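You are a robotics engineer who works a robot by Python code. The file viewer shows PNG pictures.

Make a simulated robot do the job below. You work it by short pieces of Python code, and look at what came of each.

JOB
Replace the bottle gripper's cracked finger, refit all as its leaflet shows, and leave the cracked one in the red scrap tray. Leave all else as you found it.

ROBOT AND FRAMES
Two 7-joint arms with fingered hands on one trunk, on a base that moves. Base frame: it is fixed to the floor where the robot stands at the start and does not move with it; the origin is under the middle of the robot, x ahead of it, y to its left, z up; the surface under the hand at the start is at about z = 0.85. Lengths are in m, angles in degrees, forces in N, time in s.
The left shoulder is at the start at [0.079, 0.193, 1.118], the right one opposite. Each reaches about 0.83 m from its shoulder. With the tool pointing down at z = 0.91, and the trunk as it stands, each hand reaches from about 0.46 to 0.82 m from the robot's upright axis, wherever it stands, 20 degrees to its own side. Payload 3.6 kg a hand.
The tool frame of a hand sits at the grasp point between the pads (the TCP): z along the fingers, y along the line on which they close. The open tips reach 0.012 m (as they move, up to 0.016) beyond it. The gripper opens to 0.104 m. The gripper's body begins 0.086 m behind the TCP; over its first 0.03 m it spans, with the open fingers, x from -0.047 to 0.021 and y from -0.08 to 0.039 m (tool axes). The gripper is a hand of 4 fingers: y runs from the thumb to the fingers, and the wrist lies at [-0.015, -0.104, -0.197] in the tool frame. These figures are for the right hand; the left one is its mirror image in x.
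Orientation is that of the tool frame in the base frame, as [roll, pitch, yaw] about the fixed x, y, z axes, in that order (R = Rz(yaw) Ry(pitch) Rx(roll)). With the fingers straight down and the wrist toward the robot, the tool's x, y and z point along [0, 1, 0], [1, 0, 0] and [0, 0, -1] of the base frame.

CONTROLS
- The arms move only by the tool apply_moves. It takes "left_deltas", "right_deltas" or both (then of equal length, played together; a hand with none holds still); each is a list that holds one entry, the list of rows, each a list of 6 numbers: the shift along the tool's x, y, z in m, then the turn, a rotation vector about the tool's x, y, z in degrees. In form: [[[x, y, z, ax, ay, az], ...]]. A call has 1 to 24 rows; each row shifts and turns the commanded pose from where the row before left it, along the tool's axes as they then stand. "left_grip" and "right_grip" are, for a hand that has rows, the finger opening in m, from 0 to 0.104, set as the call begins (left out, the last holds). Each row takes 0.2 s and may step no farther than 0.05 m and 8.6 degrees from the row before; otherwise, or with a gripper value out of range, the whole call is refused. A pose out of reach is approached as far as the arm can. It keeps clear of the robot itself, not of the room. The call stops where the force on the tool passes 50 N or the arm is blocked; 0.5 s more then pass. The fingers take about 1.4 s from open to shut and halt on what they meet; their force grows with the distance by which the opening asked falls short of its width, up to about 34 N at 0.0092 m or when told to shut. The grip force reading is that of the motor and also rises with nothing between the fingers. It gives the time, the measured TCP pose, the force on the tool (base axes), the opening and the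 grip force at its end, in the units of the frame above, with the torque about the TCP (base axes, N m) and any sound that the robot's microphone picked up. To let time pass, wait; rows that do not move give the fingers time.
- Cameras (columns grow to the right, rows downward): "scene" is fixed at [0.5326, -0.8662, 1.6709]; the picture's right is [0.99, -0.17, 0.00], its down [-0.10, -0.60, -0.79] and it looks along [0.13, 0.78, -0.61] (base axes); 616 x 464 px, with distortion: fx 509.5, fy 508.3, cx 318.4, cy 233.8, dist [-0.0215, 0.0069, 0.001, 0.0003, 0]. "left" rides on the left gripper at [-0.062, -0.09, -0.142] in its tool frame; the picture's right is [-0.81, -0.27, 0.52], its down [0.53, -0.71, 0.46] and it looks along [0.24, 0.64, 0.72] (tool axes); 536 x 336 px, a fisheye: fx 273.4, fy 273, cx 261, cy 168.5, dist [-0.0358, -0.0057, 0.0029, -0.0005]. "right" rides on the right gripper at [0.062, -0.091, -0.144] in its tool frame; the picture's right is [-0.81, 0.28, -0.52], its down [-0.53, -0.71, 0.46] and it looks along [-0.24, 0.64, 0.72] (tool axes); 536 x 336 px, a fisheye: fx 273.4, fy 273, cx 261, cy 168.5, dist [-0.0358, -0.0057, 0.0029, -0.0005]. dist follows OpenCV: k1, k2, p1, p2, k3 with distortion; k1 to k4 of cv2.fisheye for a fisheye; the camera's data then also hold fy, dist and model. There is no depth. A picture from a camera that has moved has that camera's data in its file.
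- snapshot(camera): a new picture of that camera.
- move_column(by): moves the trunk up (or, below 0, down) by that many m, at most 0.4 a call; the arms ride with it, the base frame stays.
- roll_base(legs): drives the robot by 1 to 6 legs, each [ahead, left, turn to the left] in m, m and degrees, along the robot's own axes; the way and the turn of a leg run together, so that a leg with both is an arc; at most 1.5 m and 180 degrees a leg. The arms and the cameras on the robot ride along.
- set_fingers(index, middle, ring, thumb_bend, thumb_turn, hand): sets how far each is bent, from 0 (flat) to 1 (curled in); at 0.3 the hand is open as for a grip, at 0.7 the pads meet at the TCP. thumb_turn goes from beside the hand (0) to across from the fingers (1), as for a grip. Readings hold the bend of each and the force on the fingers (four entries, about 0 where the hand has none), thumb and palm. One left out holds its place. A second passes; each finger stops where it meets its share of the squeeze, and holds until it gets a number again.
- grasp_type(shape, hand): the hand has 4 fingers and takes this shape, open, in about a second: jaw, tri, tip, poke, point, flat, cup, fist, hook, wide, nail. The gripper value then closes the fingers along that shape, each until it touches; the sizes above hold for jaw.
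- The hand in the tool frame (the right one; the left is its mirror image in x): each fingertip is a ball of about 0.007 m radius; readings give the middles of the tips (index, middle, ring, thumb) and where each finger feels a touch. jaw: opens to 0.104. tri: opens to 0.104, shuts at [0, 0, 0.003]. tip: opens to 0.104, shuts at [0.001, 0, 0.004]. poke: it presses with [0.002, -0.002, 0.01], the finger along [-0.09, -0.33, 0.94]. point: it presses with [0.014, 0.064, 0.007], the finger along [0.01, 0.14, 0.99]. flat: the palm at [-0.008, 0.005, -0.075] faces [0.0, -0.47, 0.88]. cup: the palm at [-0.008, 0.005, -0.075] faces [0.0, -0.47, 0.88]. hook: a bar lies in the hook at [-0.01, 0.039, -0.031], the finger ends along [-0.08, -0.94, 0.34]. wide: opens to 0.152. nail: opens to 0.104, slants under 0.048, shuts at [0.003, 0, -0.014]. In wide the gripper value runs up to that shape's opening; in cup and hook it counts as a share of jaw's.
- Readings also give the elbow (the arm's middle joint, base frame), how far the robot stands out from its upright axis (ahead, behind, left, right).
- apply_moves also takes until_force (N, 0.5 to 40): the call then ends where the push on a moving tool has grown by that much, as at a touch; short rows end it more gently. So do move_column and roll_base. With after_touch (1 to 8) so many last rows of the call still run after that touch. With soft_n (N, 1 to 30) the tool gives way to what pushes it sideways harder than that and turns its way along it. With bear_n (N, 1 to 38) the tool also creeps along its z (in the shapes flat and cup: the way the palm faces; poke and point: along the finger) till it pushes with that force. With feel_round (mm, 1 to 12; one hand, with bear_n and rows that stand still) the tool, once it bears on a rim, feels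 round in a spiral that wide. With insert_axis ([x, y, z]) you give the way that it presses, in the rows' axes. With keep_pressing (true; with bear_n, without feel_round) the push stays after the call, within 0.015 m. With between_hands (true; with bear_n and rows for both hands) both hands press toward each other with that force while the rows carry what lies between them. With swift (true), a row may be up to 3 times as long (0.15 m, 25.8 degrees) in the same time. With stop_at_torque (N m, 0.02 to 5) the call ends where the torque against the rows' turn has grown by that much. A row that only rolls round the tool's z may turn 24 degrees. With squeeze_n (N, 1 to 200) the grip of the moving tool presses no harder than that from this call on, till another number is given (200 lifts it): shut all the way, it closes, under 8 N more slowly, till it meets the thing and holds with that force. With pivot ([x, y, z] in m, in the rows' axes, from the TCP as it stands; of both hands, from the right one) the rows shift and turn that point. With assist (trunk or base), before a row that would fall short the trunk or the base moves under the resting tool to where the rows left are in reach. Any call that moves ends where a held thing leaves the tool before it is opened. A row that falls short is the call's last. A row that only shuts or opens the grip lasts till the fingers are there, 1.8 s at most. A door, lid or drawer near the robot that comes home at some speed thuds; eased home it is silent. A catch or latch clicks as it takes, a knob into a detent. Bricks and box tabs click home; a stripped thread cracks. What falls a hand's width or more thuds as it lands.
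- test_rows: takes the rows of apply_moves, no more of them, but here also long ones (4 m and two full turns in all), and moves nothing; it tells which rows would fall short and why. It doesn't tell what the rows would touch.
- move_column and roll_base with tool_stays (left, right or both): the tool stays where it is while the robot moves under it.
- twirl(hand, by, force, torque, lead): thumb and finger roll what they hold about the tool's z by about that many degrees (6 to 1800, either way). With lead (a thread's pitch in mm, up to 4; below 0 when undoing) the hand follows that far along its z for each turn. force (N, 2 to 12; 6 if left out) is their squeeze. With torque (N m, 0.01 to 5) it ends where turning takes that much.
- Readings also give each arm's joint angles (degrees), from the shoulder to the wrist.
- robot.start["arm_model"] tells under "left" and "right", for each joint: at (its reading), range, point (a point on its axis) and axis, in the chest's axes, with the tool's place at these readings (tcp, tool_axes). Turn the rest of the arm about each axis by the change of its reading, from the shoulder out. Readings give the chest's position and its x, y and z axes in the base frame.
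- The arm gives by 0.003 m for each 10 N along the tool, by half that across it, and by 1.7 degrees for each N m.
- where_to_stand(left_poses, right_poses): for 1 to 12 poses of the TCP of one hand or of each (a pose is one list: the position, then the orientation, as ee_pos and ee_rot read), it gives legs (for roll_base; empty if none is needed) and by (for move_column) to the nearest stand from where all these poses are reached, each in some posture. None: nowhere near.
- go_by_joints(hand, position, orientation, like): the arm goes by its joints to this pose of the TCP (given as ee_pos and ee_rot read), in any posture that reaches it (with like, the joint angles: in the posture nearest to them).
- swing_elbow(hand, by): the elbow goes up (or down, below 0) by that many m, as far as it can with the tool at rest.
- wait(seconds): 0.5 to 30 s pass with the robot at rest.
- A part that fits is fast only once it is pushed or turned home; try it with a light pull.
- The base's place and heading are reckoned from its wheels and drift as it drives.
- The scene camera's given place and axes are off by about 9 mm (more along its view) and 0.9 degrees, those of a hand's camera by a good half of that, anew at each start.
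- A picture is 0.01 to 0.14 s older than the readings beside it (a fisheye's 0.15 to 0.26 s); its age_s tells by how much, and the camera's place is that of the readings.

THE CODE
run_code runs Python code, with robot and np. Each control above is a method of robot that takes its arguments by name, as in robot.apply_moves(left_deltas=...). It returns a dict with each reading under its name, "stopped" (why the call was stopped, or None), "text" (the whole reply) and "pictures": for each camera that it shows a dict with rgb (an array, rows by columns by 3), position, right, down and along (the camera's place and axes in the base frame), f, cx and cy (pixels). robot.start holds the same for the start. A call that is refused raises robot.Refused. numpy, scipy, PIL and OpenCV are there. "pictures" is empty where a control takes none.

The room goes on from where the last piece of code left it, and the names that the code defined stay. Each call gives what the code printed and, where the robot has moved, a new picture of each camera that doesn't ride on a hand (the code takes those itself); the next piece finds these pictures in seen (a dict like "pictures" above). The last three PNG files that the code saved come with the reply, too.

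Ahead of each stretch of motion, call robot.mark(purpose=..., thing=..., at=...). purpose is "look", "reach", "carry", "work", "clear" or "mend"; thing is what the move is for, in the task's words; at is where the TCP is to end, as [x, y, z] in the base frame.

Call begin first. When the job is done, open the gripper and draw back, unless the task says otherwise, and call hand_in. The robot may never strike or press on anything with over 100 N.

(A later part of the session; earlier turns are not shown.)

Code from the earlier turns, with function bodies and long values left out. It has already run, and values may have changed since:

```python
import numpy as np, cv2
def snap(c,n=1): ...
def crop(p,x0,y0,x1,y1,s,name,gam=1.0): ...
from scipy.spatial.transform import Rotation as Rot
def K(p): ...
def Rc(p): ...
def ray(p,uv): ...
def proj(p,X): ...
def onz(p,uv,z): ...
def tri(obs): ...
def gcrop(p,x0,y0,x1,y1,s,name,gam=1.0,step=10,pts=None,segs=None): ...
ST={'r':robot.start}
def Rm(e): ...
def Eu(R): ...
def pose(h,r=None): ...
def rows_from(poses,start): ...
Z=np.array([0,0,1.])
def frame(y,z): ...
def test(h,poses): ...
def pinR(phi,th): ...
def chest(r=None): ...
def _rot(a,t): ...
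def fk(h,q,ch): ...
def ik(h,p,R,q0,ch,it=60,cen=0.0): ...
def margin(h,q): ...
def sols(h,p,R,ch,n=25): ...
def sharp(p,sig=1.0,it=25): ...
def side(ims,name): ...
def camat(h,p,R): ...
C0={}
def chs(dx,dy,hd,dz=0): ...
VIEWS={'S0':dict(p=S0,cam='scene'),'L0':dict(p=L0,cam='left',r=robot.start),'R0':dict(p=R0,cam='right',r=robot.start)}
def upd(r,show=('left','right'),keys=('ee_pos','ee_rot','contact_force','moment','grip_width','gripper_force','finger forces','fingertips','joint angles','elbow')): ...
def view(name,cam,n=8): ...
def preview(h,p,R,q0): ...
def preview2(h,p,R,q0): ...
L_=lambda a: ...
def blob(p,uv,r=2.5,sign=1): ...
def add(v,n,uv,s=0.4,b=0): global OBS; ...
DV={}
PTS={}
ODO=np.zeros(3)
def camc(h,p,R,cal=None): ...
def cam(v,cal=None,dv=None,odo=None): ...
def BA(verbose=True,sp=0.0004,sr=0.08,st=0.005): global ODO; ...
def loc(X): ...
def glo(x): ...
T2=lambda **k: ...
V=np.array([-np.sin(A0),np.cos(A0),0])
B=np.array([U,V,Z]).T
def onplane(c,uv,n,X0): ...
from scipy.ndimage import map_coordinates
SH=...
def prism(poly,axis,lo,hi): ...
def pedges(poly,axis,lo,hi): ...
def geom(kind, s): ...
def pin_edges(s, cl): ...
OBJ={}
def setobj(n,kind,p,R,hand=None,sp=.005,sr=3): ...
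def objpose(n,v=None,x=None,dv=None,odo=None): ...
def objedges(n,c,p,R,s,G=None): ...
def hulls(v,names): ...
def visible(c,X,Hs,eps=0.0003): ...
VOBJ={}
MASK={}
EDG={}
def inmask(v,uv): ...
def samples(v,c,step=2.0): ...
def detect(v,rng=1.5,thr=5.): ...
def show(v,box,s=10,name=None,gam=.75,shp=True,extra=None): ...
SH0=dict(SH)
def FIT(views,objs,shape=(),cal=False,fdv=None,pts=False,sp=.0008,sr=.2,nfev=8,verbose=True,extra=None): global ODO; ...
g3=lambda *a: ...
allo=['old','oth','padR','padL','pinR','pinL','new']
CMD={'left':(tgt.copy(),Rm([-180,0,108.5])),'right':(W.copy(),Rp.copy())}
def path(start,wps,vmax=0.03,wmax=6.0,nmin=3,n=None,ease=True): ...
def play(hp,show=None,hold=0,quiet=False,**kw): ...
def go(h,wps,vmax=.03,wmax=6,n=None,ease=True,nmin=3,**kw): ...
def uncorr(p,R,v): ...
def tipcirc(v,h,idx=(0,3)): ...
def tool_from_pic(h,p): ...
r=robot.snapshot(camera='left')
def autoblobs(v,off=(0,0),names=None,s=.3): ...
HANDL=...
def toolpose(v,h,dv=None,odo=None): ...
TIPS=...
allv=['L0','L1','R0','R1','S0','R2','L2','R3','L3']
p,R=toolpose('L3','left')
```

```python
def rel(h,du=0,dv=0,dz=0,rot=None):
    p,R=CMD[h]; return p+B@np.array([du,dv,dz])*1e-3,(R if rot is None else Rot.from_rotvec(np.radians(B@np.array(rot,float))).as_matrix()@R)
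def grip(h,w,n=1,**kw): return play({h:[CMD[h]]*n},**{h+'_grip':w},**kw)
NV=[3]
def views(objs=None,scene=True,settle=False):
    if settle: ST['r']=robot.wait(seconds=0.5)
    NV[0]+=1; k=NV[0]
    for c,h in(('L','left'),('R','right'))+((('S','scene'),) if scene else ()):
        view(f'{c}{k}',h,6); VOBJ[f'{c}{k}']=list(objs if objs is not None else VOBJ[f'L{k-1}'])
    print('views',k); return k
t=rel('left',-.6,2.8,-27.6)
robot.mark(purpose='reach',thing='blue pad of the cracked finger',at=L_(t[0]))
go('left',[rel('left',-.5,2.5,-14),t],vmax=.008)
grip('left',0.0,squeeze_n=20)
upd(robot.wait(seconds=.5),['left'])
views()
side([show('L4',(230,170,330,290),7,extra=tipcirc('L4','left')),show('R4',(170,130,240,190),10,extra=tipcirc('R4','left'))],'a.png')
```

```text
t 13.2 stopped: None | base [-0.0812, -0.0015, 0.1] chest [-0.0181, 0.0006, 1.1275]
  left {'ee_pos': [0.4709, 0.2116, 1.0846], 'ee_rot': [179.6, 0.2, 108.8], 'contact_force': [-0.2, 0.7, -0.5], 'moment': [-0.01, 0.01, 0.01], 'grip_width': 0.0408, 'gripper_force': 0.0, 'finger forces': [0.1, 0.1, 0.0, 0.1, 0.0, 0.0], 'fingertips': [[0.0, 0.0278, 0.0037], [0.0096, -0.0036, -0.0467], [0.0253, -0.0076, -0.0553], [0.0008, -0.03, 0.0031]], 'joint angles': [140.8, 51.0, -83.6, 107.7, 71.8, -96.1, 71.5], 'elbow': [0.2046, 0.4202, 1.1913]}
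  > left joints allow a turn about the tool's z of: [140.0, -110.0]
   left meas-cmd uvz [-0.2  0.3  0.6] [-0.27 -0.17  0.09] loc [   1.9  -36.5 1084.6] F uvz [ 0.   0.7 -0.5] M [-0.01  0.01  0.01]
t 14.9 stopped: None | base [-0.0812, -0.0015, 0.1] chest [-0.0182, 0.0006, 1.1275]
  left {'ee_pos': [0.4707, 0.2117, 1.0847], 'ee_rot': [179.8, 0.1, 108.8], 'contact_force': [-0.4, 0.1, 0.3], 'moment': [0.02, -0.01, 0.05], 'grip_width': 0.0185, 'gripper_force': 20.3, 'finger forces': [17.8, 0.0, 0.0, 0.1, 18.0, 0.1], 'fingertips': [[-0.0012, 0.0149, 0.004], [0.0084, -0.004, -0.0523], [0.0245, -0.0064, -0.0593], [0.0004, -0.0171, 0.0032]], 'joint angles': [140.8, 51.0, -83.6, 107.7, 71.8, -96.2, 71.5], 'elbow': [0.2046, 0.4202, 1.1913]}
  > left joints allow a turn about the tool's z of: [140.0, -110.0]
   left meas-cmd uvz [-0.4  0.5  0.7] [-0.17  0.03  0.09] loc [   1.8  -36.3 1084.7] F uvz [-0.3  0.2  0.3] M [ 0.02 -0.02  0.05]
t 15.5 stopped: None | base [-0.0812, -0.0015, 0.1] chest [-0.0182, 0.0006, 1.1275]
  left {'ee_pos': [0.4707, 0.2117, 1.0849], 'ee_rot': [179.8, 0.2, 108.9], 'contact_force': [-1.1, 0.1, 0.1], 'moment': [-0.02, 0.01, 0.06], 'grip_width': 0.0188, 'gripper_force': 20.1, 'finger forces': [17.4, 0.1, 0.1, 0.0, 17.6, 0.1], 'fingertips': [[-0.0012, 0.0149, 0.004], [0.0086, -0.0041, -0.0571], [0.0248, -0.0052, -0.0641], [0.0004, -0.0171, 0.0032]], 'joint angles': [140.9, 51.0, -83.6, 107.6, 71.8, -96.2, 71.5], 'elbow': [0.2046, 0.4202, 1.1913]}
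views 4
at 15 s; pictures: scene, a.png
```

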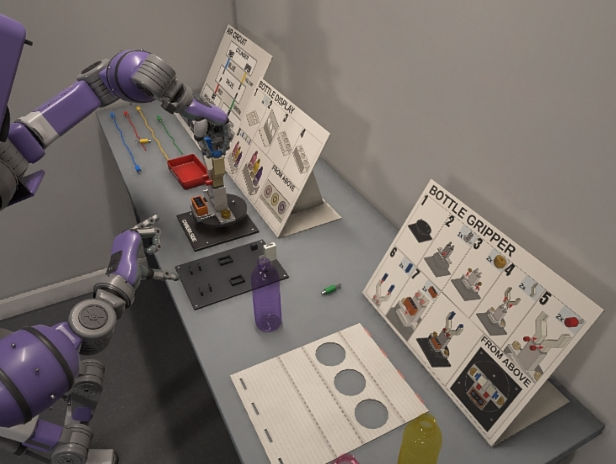

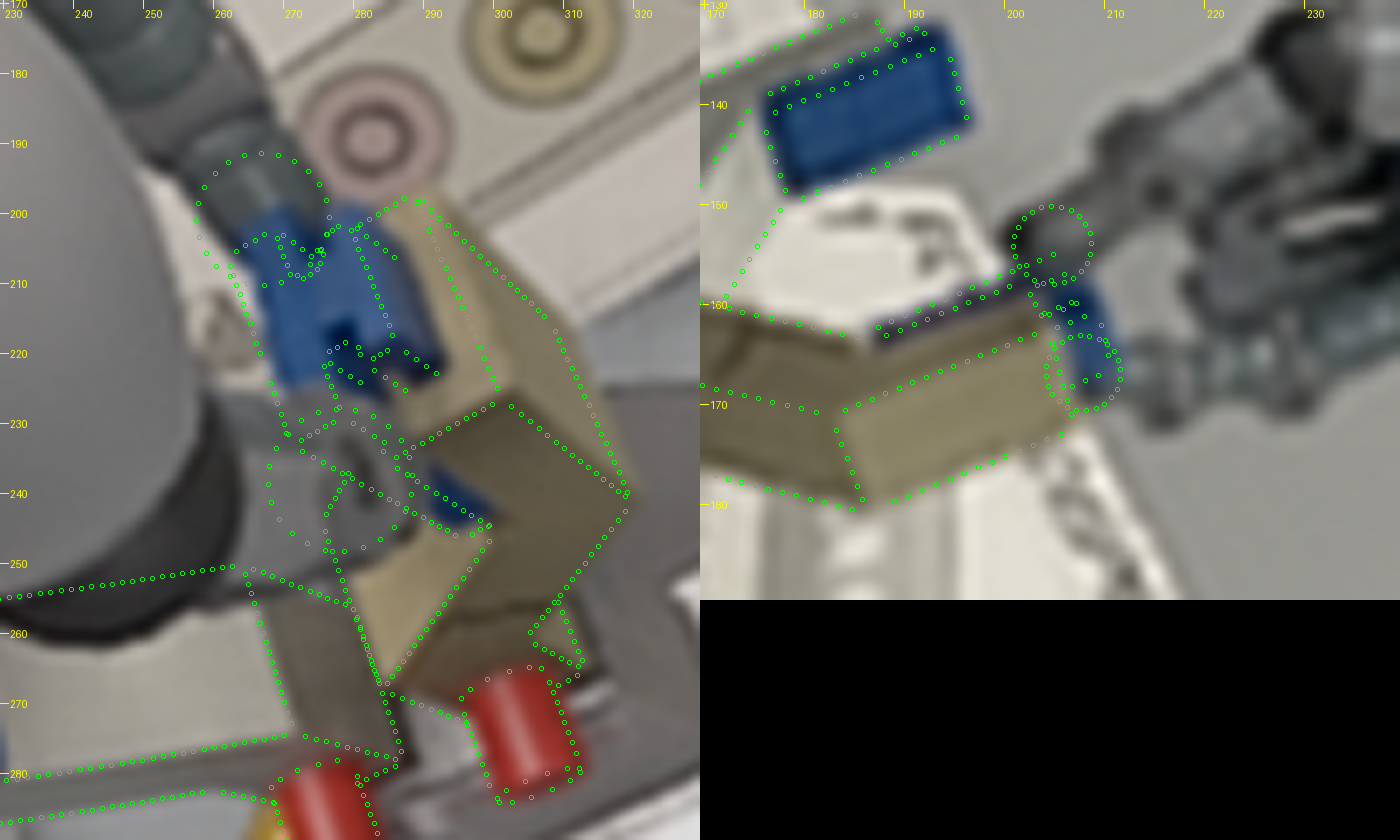

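```python
HANDL2=[(0,120),(90,140),(185,98),(215,105),(262,160),(278,195),(276,200),(262,200),(258,222),(280,225),(292,236),(290,250),(265,256),(245,264),(200,250),(150,290),(100,336),(0,336)]
MASK['L4']=[HANDL2]; MASK['R4']=[[(199,148),(230,125),(240,175),(212,175),(211,158),(200,159)]]
def locate(v,objs=(),rng=(2.5,1.5,1.0),verbose=True,sp=.0015,sr=.4,blobs=True):
    if blobs: autoblobs(v)
    for i,g in enumerate(rng):
        detect(v,g); FIT([v],list(objs),sp=sp,sr=sr,verbose=verbose and i==len(rng)-1)
locate('R4'); VOBJ['L4']=['oth','pinL','pinR','padL','new','old']; locate('L4'); VOBJ['L4']=list(allo); locate('L4',['padR'])
def tipsloc(v,h):
    p,R=toolpose(v,h); return (loc(np.array(VIEWS[v]['r'][h+'_fingertips'])@R.T+p)*1e3).round(1)
print(tipsloc('L4','left')[[0,3]])
print([l for l in ST['r']['text'].split('\n') if 'touch' in l],[k for k in ST['r'] if 'touch' in k])
side([show('L4',(230,170,330,290),7,extra=tipcirc('L4','left')),show('R4',(170,130,240,190),10,extra=tipcirc('R4','left'))],'a.png')
```

```text
rms 0.59 279
 dv R4 [-0.1  0.3  0. ] [-0.1   0.03 -0.08]
rms 0.72 422
 dv L4 [ 0.4  2.1 -2. ] [-0.25 -0.33 -0.08]
rms 0.72 467
 dv L4 [ 0.4  2.1 -2. ] [-0.24 -0.33 -0.08]
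  padR [   2.9  -38.8 1082.7] [ 1.2  0.7 -2.9] sd [0.8 0.9 1.7] [0.6 0.6 0.9]
[[  17.1  -35.4 1079.1]
 [ -14.9  -34.1 1079.6]]
['left_touch: [[-0.0023, 0.0114, 0.0044], -, -, [-0.0008, -0.0127, 0.0034]]'] ['left_touch']
at 15 s; pictures: a.png
```

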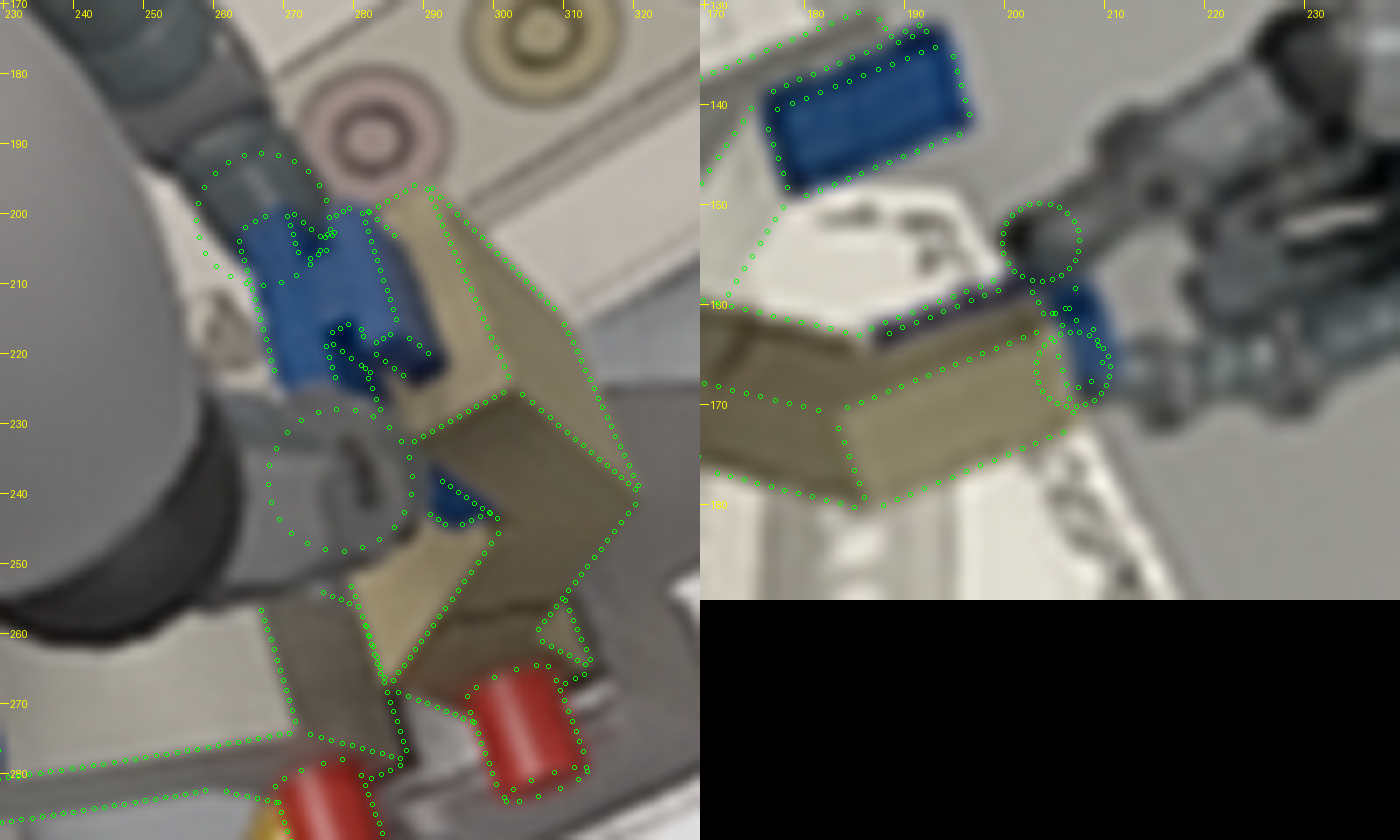

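```python
t=rel('left',0,-.3,42,rot=(0,0,2.5))
robot.mark(purpose='work',thing='blue pad of the cracked finger',at=L_(t[0]))
go('left',[rel('left',0,-.3,6,rot=(0,0,2.5)),t],vmax=.005,wmax=2,until_force=10,ease=False)
upd(robot.wait(seconds=.5),['left'],keys=('contact_force','moment','grip_width','finger forces','fingertips','touch'))
views()
# the pad now rides with the left hand
p,R=objpose('padR'); tp,tR=toolpose('L4','left'); setobj('padH','pad',tR.T@(p-tp),tR.T@R,'left',sp=.003,sr=4)
still=['old','oth','padL','pinR','pinL','new']
for v in('L5','R5'): VOBJ[v]=still+['padH']
side([show('L5',(230,170,350,300),6),show('R5',(170,120,250,190),10)],'a.png')
```

```text
t 18.2 stopped: None | base [-0.0812, -0.0015, 0.1] chest [-0.0182, 0.0005, 1.1275]
  left {'ee_pos': [0.4717, 0.2111, 1.1258], 'ee_rot': [179.7, 0.2, 111.1], 'contact_force': [-0.5, -0.1, -1.0], 'moment': [0.03, -0.01, 0.0], 'grip_width': 0.0187, 'gripper_force': 20.0, 'finger forces': [17.8, 0.0, 0.1, 0.1, 17.8, 0.1], 'fingertips': [[-0.0012, 0.0149, 0.004], [0.0089, -0.0023, -0.0595], [0.0243, -0.0043, -0.0661], [-0.0007, -0.0168, 0.003]], 'joint angles': [144.4, 47.7, -81.2, 102.4, 74.1, -101.2, 70.4], 'elbow': [0.2123, 0.4054, 1.2116]}
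  > left joints allow a turn about the tool's z of: [130.0, -100.0]
   left meas-cmd uvz [ 0.4 -0.1 -0.2] [-0.27 -0.08 -0.11] loc [   2.5  -37.2 1125.8] F uvz [-0.5  0.1 -1. ] M [ 0.03 -0.02  0.  ]
t 18.7 stopped: None | base [-0.0812, -0.0015, 0.1] chest [-0.0182, 0.0005, 1.1275]
  left {'contact_force': [-0.9, -0.4, -0.8], 'moment': [0.02, 0.04, 0.02], 'grip_width': 0.0187, 'finger forces': [17.9, 0.0, 0.1, 0.0, 18.0, 0.0], 'fingertips': [[-0.0012, 0.0149, 0.004], [0.0089, -0.0023, -0.0595], [0.0243, -0.0043, -0.0661], [-0.0043, -0.0177, 0.0022]], 'touch': [[-0.0019, 0.0111, 0.0039], None, None, [-0.0031, -0.0128, 0.0033]]}
views 5
at 19 s; pictures: scene, a.png
```

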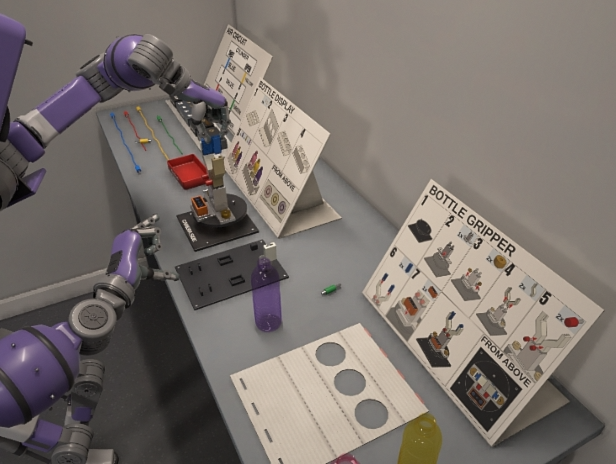

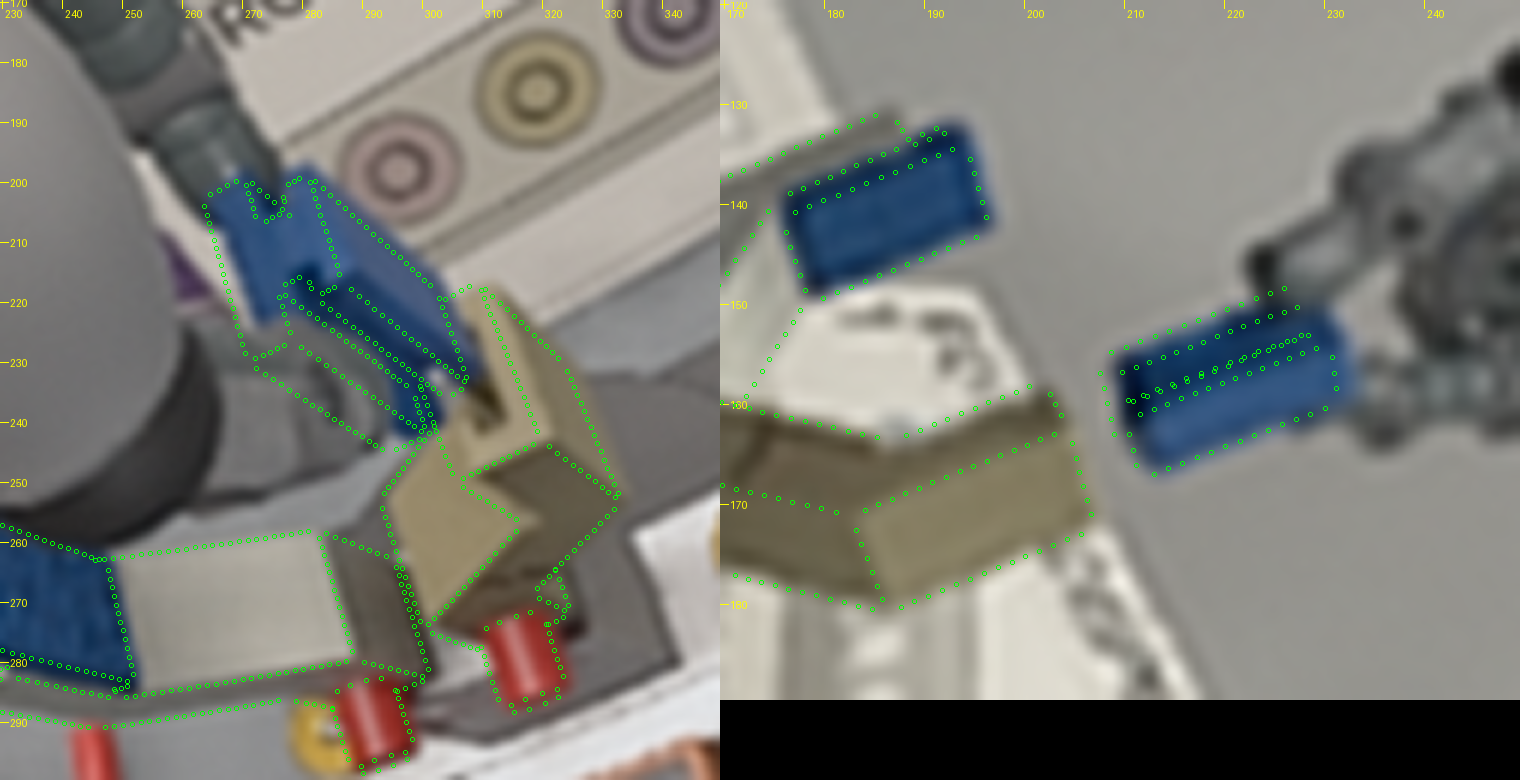

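```python
KS=('contact_force','moment','grip_width','gripper_force','finger forces','fingertips','touch','bend')
r=grip('left',0.0,n=2,squeeze_n=9,quiet=True); upd(r,['left'],keys=KS)
upd(robot.wait(seconds=.5),['left'],keys=KS)
views()
side([show('L6',(230,170,350,300),6),show('R6',(170,120,250,190),10)],'a.png')
```

```text
t 19.6 stopped: None | base [-0.0812, -0.0015, 0.1] chest [-0.0182, 0.0005, 1.1275]
  left {'contact_force': [-0.1, 0.1, -0.6], 'moment': [0.01, -0.01, -0.03], 'grip_width': 0.0199, 'gripper_force': 10.1, 'finger forces': [9.8, 0.0, 0.1, 0.0, 9.8, 0.1], 'fingertips': [[-0.0002, 0.0166, 0.0041], [0.0079, -0.0022, -0.0587], [0.0243, -0.0043, -0.0661], [-0.0042, -0.0177, 0.003]], 'touch': [[-0.001, 0.0116, 0.0038], None, None, [-0.0047, -0.0115, 0.0031]], 'bend': [0.63, 1.0, 1.0, 0.62, 0.99]}
  > left joints allow a turn about the tool's z of: [130.0, -100.0]
t 20.1 stopped: None | base [-0.0812, -0.0015, 0.1] chest [-0.0182, 0.0005, 1.1275]
  left {'contact_force': [0.0, 0.0, -0.6], 'moment': [-0.04, -0.01, 0.01], 'grip_width': 0.0208, 'gripper_force': 8.8, 'finger forces': [8.1, 0.0, 0.1, 0.1, 8.1, 0.0], 'fingertips': [[-0.0002, 0.0166, 0.0041], [0.0079, -0.0022, -0.0587], [0.0243, -0.0043, -0.0661], [-0.0041, -0.0179, 0.0021]], 'touch': [[-0.0007, 0.0115, 0.0039], None, None, [-0.0033, -0.0123, 0.0033]], 'bend': [0.63, 1.0, 1.0, 0.62, 1.0]}
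views 6
at 20 s; pictures: scene, a.png
```

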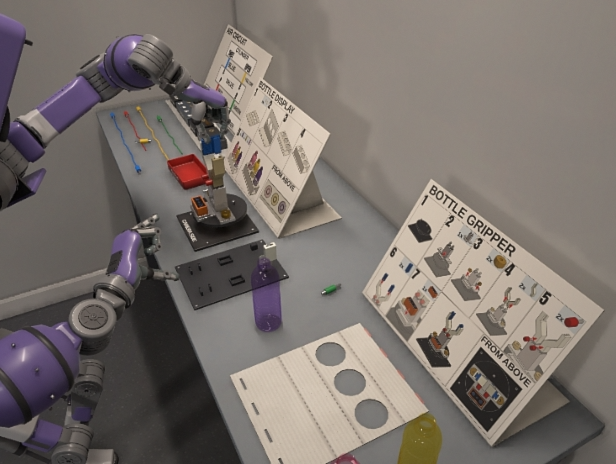

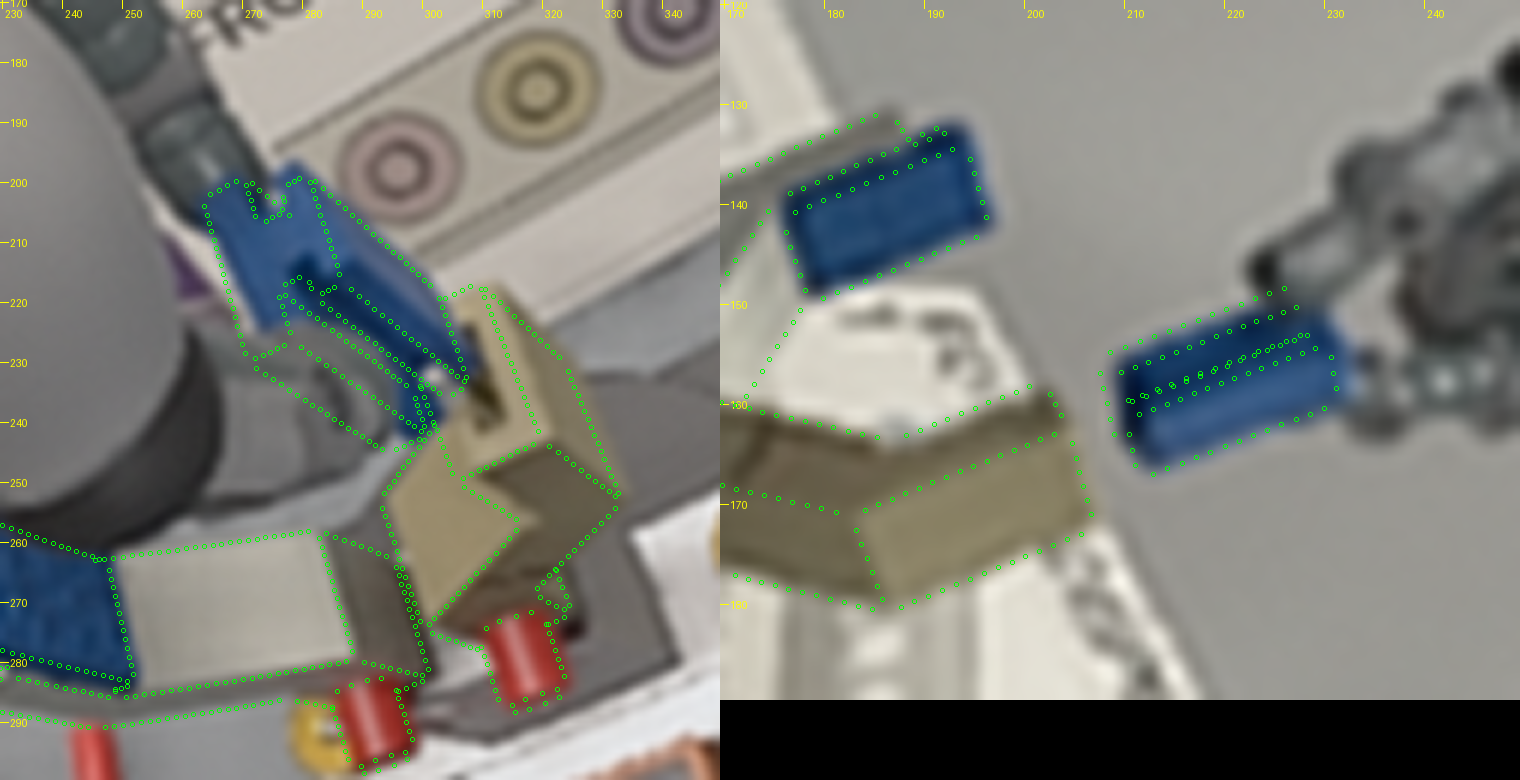

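```python
HANDL3=[(0,120),(90,140),(185,98),(215,105),(262,160),(276,194),(264,197),(258,220),(285,222),(297,234),(294,248),(265,256),(245,264),(200,250),(150,290),(100,336),(0,336)]
MASK['L6']=[HANDL3]; MASK['R6']=[[(221,143),(240,120),(250,170),(234,168),(234,153),(228,148),(222,150)]]
for v in('L6','R6'): VOBJ[v]=list(still); locate(v)
for v in('L6','R6'): VOBJ[v]=still+['padH']
OBJ['padH']['R']=Rot.from_euler('z',-8,degrees=True).as_matrix()@OBJ['padH']['R']; OBJ['padH']['p']+=[-.0015,0,-.001]
for g in(2.5,1.5,1.0):
    for v in('L6','R6'): detect(v,g)
    FIT(['R6','L6'],['padH'],verbose=g==1.0,sp=.0015,sr=.4)
print(objpose('padH')[0]*1e3)
side([show('L6',(250,180,340,270),8),show('R6',(190,130,250,180),12)],'a.png')
side([gcrop(sharp(cam('L3'),.9,10),425,215,475,275,12,None,gam=.6),gcrop(sharp(cam('R1'),.9,10),125,185,160,220,12,None,gam=.6),gcrop(sharp(cam('R3'),.9,10),80,230,110,270,12,None,gam=.6)],'b.png')
```

```text
rms 0.69 386
 dv L6 [ 0.1  2.1 -0.7] [-0.36  0.08  0.08]
rms 0.61 281
 dv R6 [-0.3  0.2  0.3] [-0.12  0.05 -0.09]
rms 0.66 761
 dv R6 [-0.5  0.3  0.1] [-0.14  0.01 -0.11]
 dv L6 [ 0.1  2.  -0.6] [-0.33  0.1   0.09]
  padH [   3.9  -41.1 1126.4] [ 1.5 -0.1  9.4] sd [0.2 0.4 0.5] [0.5 0.3 0.5]
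[-6.0077  0.8688 -1.4992]
at 20 s; pictures: a.png, b.png
```

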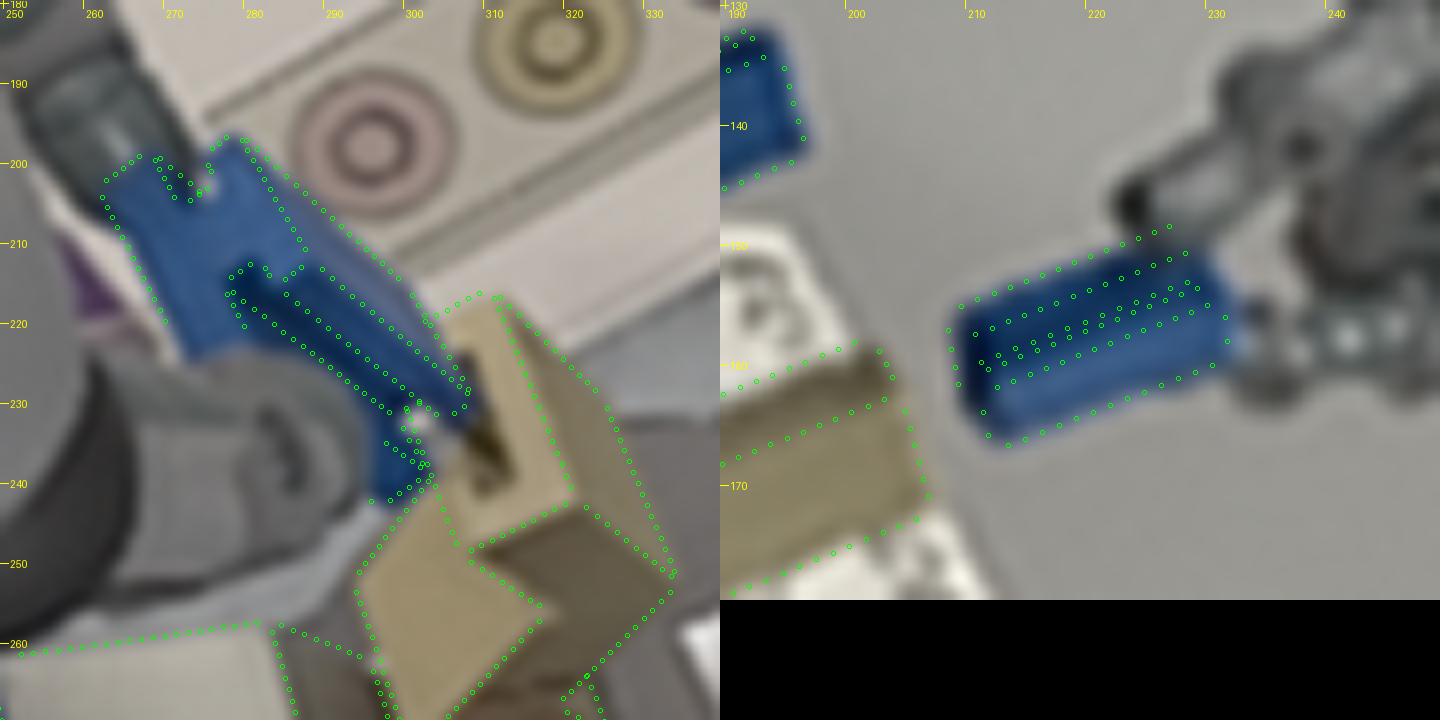

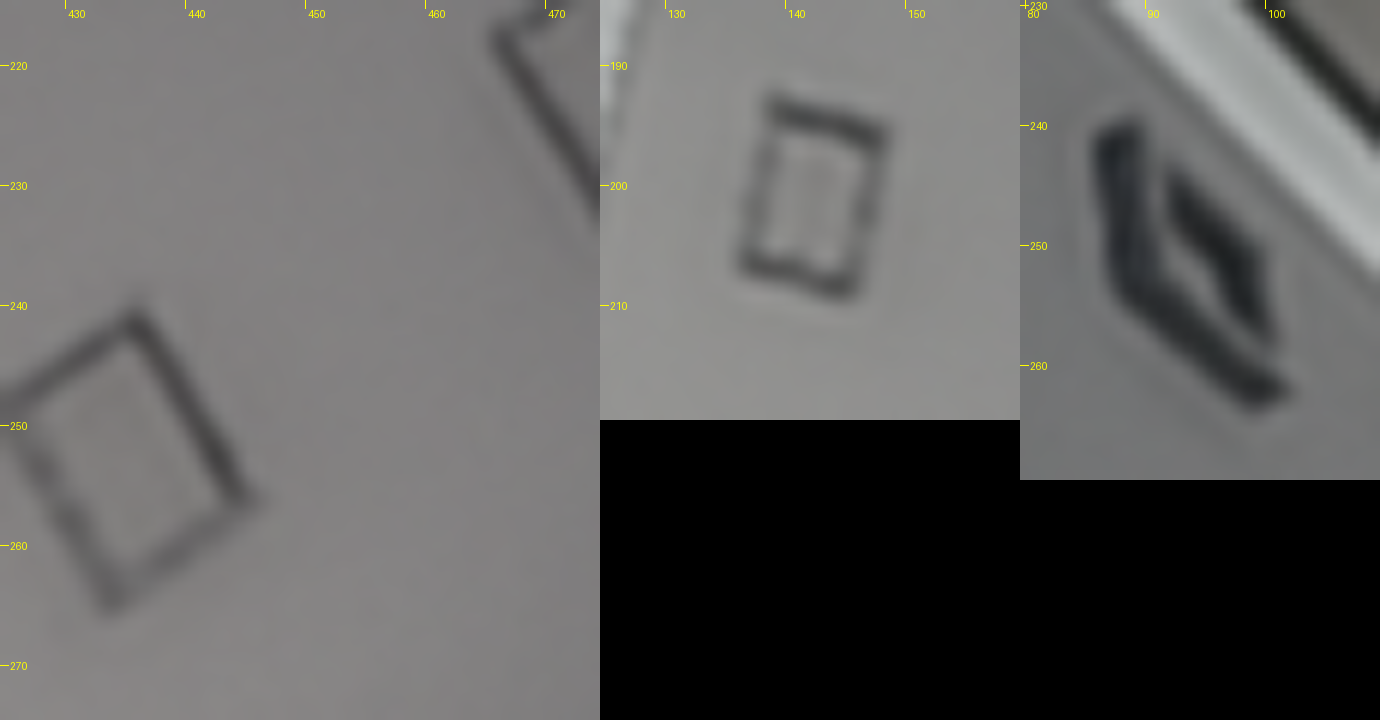

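```python
X,e=T2(L3=(434.7,252.7),R1=(142.3,201),R3=(93.7,251.7)); print(loc(X)*1e3,e)
SH.update(ka=13.5,kb=8.5,kt=2.5,kh=6.); SH0.update(ka=13.5,kb=8.5,kt=2.5,kh=6.)
_geom0=geom
def geom(kind,s):
    if kind=='pocket':
        a,b,t,h=s['ka'],s['kb'],s['kt'],s['kh']; rect=lambda a0,a1,b0,b1:[(a0,b0),(a1,b0),(a1,b1),(a0,b1)]
        return np.array(pedges(rect(-a,a,-b,b),2,0,h)+pedges(rect(-a-t,a+t,-b-t,b+t),2,0,h)),[(r_,2,0,h) for r_ in(rect(-a-t,-a,-b-t,b+t),rect(a,a+t,-b-t,b+t),rect(-a-t,a+t,-b-t,-b),rect(-a-t,a+t,b,b+t))]
    if kind=='lug':
        a,b,h=s['la'],s['lb'],s['lh']; r_=[(-a,-b),(a,-b),(a,b),(-a,b)]
        return np.array(pedges(r_,2,-s['l0'],h)),[(r_,2,-s['l0'],h)]
    return _geom0(kind,s)
def objedges(n,c,p,R,s,G=None):
    k=OBJ[n]['kind']
    if k=='pin': E=pin_edges(s,(c['position']-p)@R*1e3)
    elif G is not None:
        if k not in G: G[k]=geom(k,s)[0]
        E=G[k]
    else: E=geom(k,s)[0]
    return p+(E*1e-3)@R.T
print({k:(loc(PTS[k])*1e3).round(1) for k in('kLF','kLR','kRF')})
setobj('pock','pocket',X-0.003*Z,B,sr=.3)
pv=['L3','L4','L6','R0','R1','R6','S0']
keep={v:list(VOBJ[v]) for v in pv}; keepE={v:EDG[v] for v in pv}
for v in pv: VOBJ[v]=['pock']
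for g in(1.5,1.0):
    for v in pv: detect(v,g,thr=3)
    FIT(pv,['pock'],shape=['ka','kb','kt','kh'],fdv=[],verbose=g==1.0)
side([show('L6',(420,230,465,280),10,gam=.6),show('R6',(80,230,110,270),12,gam=.6),show('S0',(212,250,237,270),16,gam=.5)],'b.png')
for v in pv: VOBJ[v]=keep[v]; EDG[v]=keepE[v]
```

```text
[ -44.93   -159.2713  858.4389] [[0.2, -0.2], [-0.1, -0.1], [-0.1, -0.1]]
{'kLF': array([-151.9, -127.7,  855.8]), 'kLR': array([  61. , -128. ,  854.5]), 'kRF': array([-151.7, -271.5,  854.5])}
rms 0.68 209
  pock [ -45.2 -159.3  855.4] [0.  0.  0.1] sd [0.2 0.2 0.3] [0.3 0.3 0.3]
{'ka': np.float64(13.3), 'kb': np.float64(8.9), 'kt': np.float64(2.5), 'kh': np.float64(5.4)}
at 20 s; pictures: b.png
```

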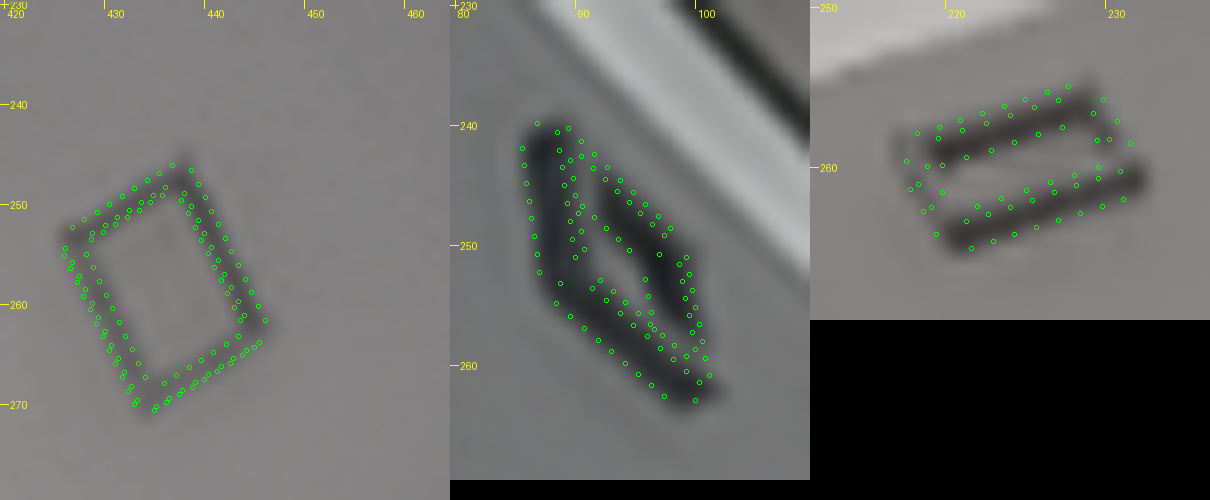

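```python
def tool_for(n,p,R):
    op,oR=objpose(n); tR=R@oR.T; return p-tR@op,tR
tp,tR=tool_for('padH',g3(-45.2,-158.4,895+16),B)
tp=tp-V*0.001
print(loc(tp)*1e3,Eu(tR))
p0,R0_=CMD['left']
wps=[(p0+B@[-.008,-.05,.002],R0_),(tp+B@[.005,.012,.14],tR),(tp+.06*Z,tR),(tp,tR)]
ps=path(CMD['left'],wps,vmax=.028)
print(len(ps)); print(robot.test_rows(left_deltas=[rows_from(ps,CMD['left'])])['text'])
robot.mark(purpose='carry',thing='blue pad to the holder plate pocket',at=L_(tp))
play({'left':ps},hold=2)
print(ST['r']['left_touch'])
views(still+['pock','padH'])
side([show('L7',(240,180,350,290),7),show('R7',(70,220,140,280),10)],'a.png')
```

```text
[ -45.3882 -153.3889  909.2891] [179.8555   2.0071 101.7735]
15
every row is in reach
left fingertips at the last pose, as now bent (base frame): [[0.478, 0.089, 0.905], [0.458, 0.095, 0.968], [0.453, 0.112, 0.974], [0.446, 0.078, 0.906]]
t 23.6 stopped: None | base [-0.0812, -0.0015, 0.1] chest [-0.0174, -0.001, 1.1265]
  left {'ee_pos': [0.4617, 0.0863, 0.9087], 'ee_rot': [-180.0, 1.9, 101.9], 'contact_force': [0.6, 0.4, 0.6], 'moment': [-0.01, 0.01, 0.03], 'grip_width': 0.0188, 'gripper_force': 8.9, 'finger forces': [7.8, 0.0, 0.0, 0.0, 7.8, 0.1], 'fingertips': [[-0.0017, 0.0154, 0.0044], [0.0079, -0.0022, -0.0587], [0.0243, -0.0043, -0.0661], [0.0002, -0.0185, 0.0029]], 'joint angles': [123.8, 37.6, -94.4, 115.2, 53.0, -85.4, 92.9], 'elbow': [0.2638, 0.3605, 1.1232]}
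  > left joints allow a turn about the tool's z of: [230.0, -120.0]
   left meas-cmd uvz [-0.7  0.8 -0.6] [0.12 0.13 0.12] loc [ -46.1 -152.6  908.7] F uvz [0.7 0.2 0.6] M [-0.01  0.01  0.03]
[[0.0003, 0.0113, 0.0038], None, None, [0.0001, -0.0133, 0.0023]]
views 7
at 24 s; pictures: scene, a.png
```

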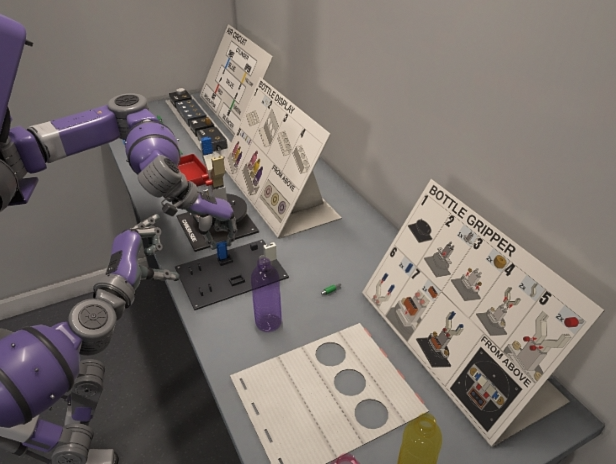

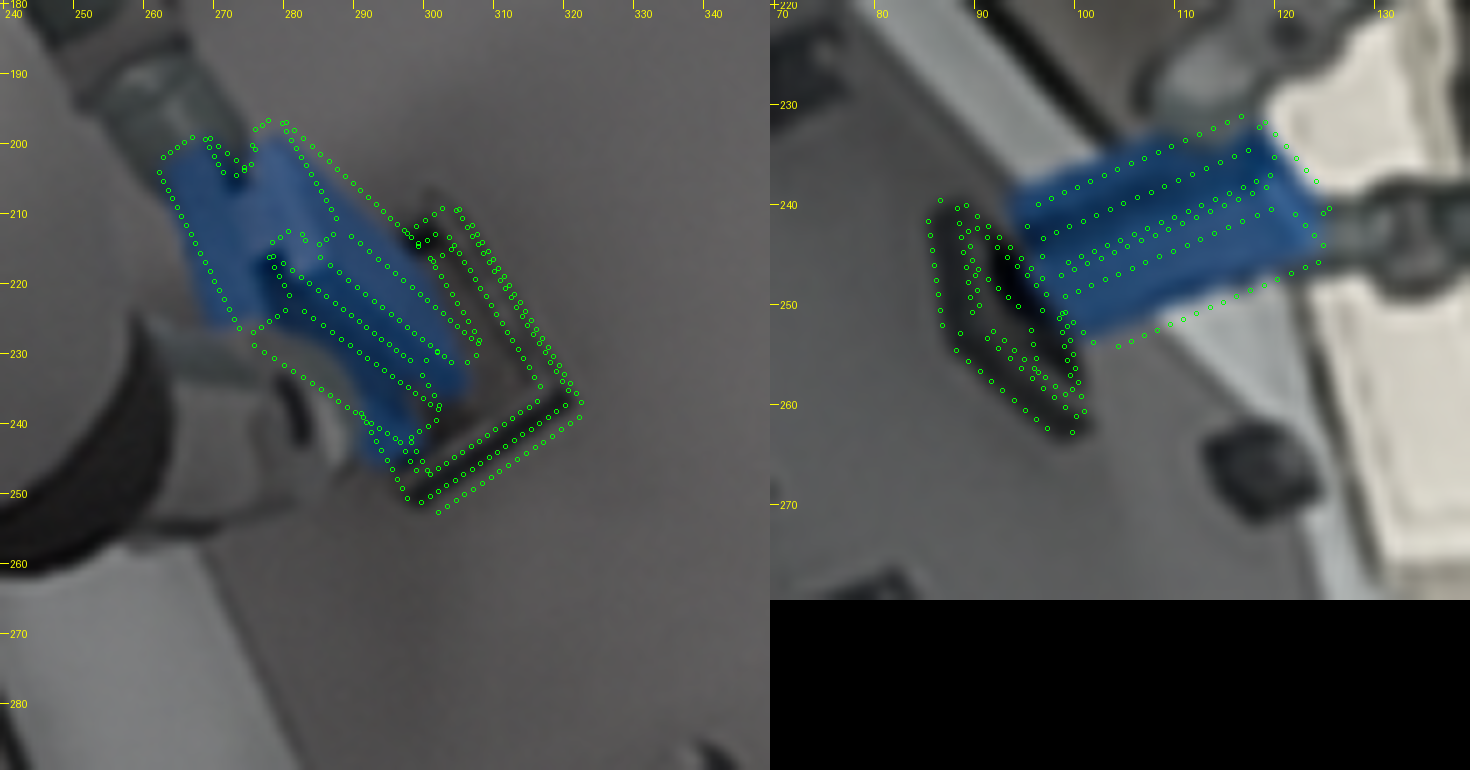

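```python
def rebase(n):
    p,R=objpose(n); OBJ[n].update(p=p,R=R,x=np.zeros(6))
HANDL4=[(0,120),(90,140),(185,98),(215,105),(262,160),(276,194),(264,197),(258,222),(282,226),(291,238),(288,252),(265,258),(245,264),(200,250),(150,290),(100,336),(0,336)]
MASK['L7']=[HANDL4]; MASK['R7']=[[(104,226),(125,210),(150,230),(150,255),(126,250),(126,238),(118,233),(108,235)]]
print(autoblobs('L7'),autoblobs('R7'))
rebase('padH'); OBJ['padH']['R']=Rot.from_euler('z',9,degrees=True).as_matrix()@OBJ['padH']['R']; OBJ['padH']['p']+=[.0015,0,.001]
VOBJ['R7']=['pock','padH','new','oth','padL','old']; VOBJ['L7']=['pock','padH','new']
for g in(2.5,1.5,1.0):
    for v in('L7','R7'): detect(v,g,thr=3.5)
    FIT(['R7','L7'],['padH'],verbose=g==1.0,sp=.0015,sr=.4)
print(objpose('padH')[0]*1e3)
side([show('L7',(240,180,350,290),7,gam=.6),show('R7',(70,220,140,280),10,gam=.6)],'a.png')
```

```text
[('bRF', [-0.8, -1.4])] [('bRF', [0.1, 0.3]), ('kLF', [-0.1, 0.2]), ('kRF', [-0.0, 0.5]), ('ring2', [0.1, 0.0])]
rms 0.78 538
 dv R7 [0.1 0.  0.4] [0.03 0.09 0.01]
 dv L7 [ 0.6 -0.5  0. ] [ 0.3   0.53 -0.7 ]
  padH [ -45.4 -157.2  909. ] [ 0.7  2.6 -9.1] sd [0.2 0.4 0.5] [0.5 0.3 0.7]
[-4.1491  0.5393 -0.13  ]
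at 24 s; pictures: a.png
```

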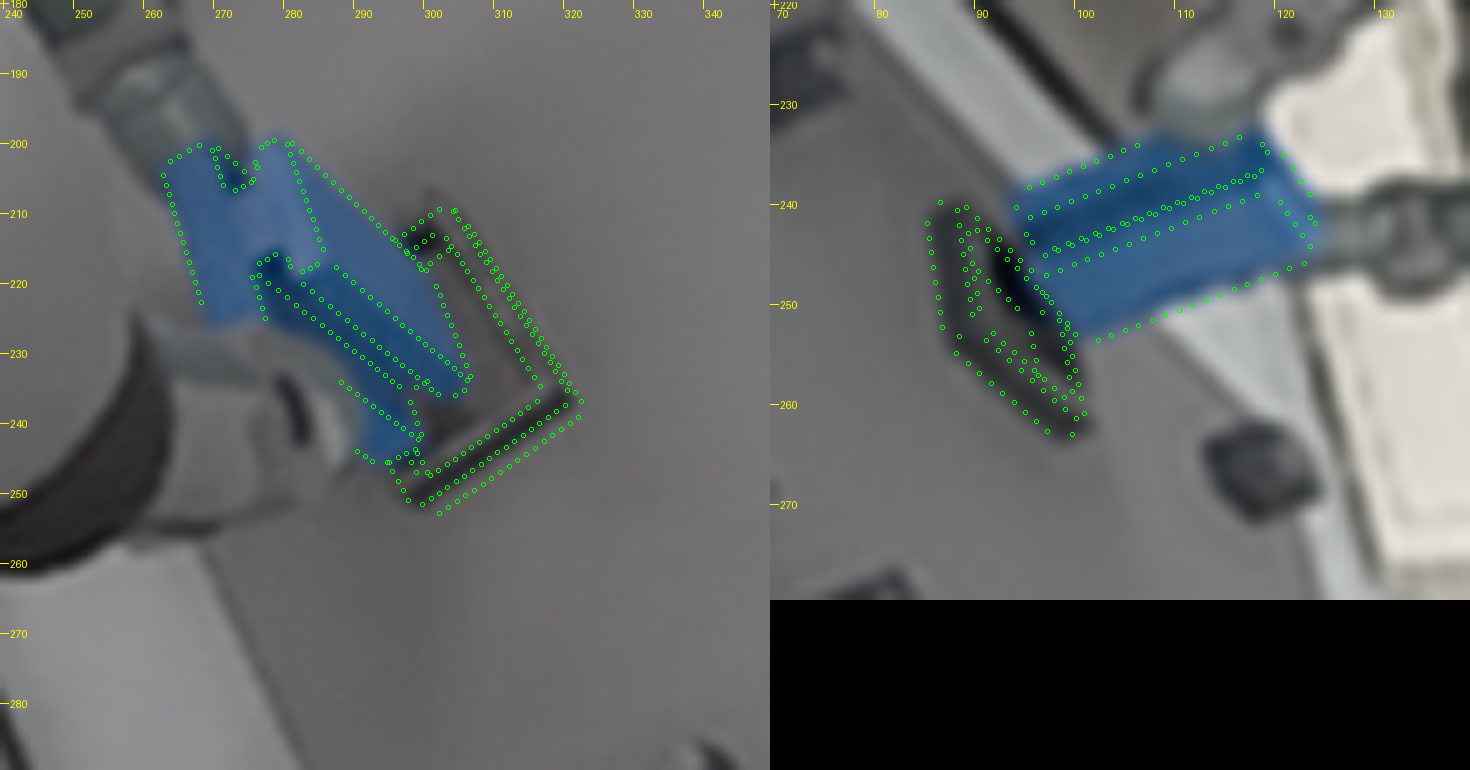

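```python
def servo(h,n,v,p,R):
    """commanded tool pose that brings held part n (as seen in view v) to p,R"""
    op,oR=objpose(n,v); Q=R@oR.T; tp,tR=toolpose(v,h); cp,cR=VCMD.get(v,CMD[h])
    return cp+(p+Q@(tp-op)-tp),Q@cR
VCMD={}
Rt=B@Rot.from_euler('z',-1,degrees=True).as_matrix()
a=servo('left','padH','L7',g3(-45.2,-158.4,904),Rt); b=(a[0]-.012*Z,a[1])
robot.mark(purpose='carry',thing='blue pad to the holder plate pocket',at=L_(b[0]+.003*Z))
ps=path(CMD['left'],[a],n=4)+path(a,[b],n=6,ease=False)
play({'left':ps},until_force=2.5)
upd(robot.wait(seconds=.5),['left'],keys=KS+('ee_pos',))
views()
side([show('L8',(240,180,350,290),7,gam=.6),show('R8',(70,220,140,280),10,gam=.6)],'a.png')
```

```text
t 26.3 stopped: stopped in row 10 (left hand): the force on the tool changed by as much as was asked; the commanded pose now lies on the row's line, as far along as the tool got | base [-0.0812, -0.0015, 0.1] chest [-0.0175, -0.001, 1.1265]
  left {'ee_pos': [0.463, 0.0855, 0.895], 'ee_rot': [177.2, 2.3, 109.7], 'contact_force': [0.1, 0.0, 1.0], 'moment': [0.0, 0.01, -0.02], 'grip_width': 0.0188, 'gripper_force': 9.2, 'finger forces': [8.2, 0.1, 0.0, 0.0, 8.2, 0.0], 'fingertips': [[-0.0017, 0.0154, 0.0044], [0.0079, -0.0022, -0.0587], [0.0243, -0.0043, -0.0661], [0.0002, -0.0185, 0.0029]], 'joint angles': [121.6, 34.7, -95.2, 115.2, 48.2, -91.1, 102.5], 'elbow': [0.2755, 0.3466, 1.1106]}
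  > left joints allow a turn about the tool's z of: [240.0, -90.0]
  > stopped in row 10 (left hand): the force on the tool changed by as much as was asked; the commanded pose now lies on the row's line, as far along as the tool got
   left meas-cmd uvz [0.7 0.8 2.7] [ 0.35 -0.01 -0.04] loc [ -45.1 -153.8  895. ] F uvz [ 0.1 -0.   1. ] M [ 0.    0.01 -0.02]
t 26.8 stopped: None | base [-0.0812, -0.0015, 0.1] chest [-0.0175, -0.001, 1.1265]
  left {'contact_force': [0.0, -0.9, 0.0], 'moment': [0.01, 0.02, 0.01], 'grip_width': 0.0188, 'gripper_force': 8.9, 'finger forces': [8.1, 0.0, 0.0, 0.1, 8.4, 0.0], 'fingertips': [[-0.0017, 0.0154, 0.0044], [0.0079, -0.0022, -0.0587], [0.0243, -0.0043, -0.0661], [0.0002, -0.0185, 0.0029]], 'touch': [[0.0001, 0.0124, 0.0047], None, None, [-0.0001, -0.0125, 0.0027]], 'bend': [0.63, 1.0, 1.0, 0.62, 1.0], 'ee_pos': [0.463, 0.0855, 0.895]}
views 8
at 27 s; pictures: scene, a.png
```

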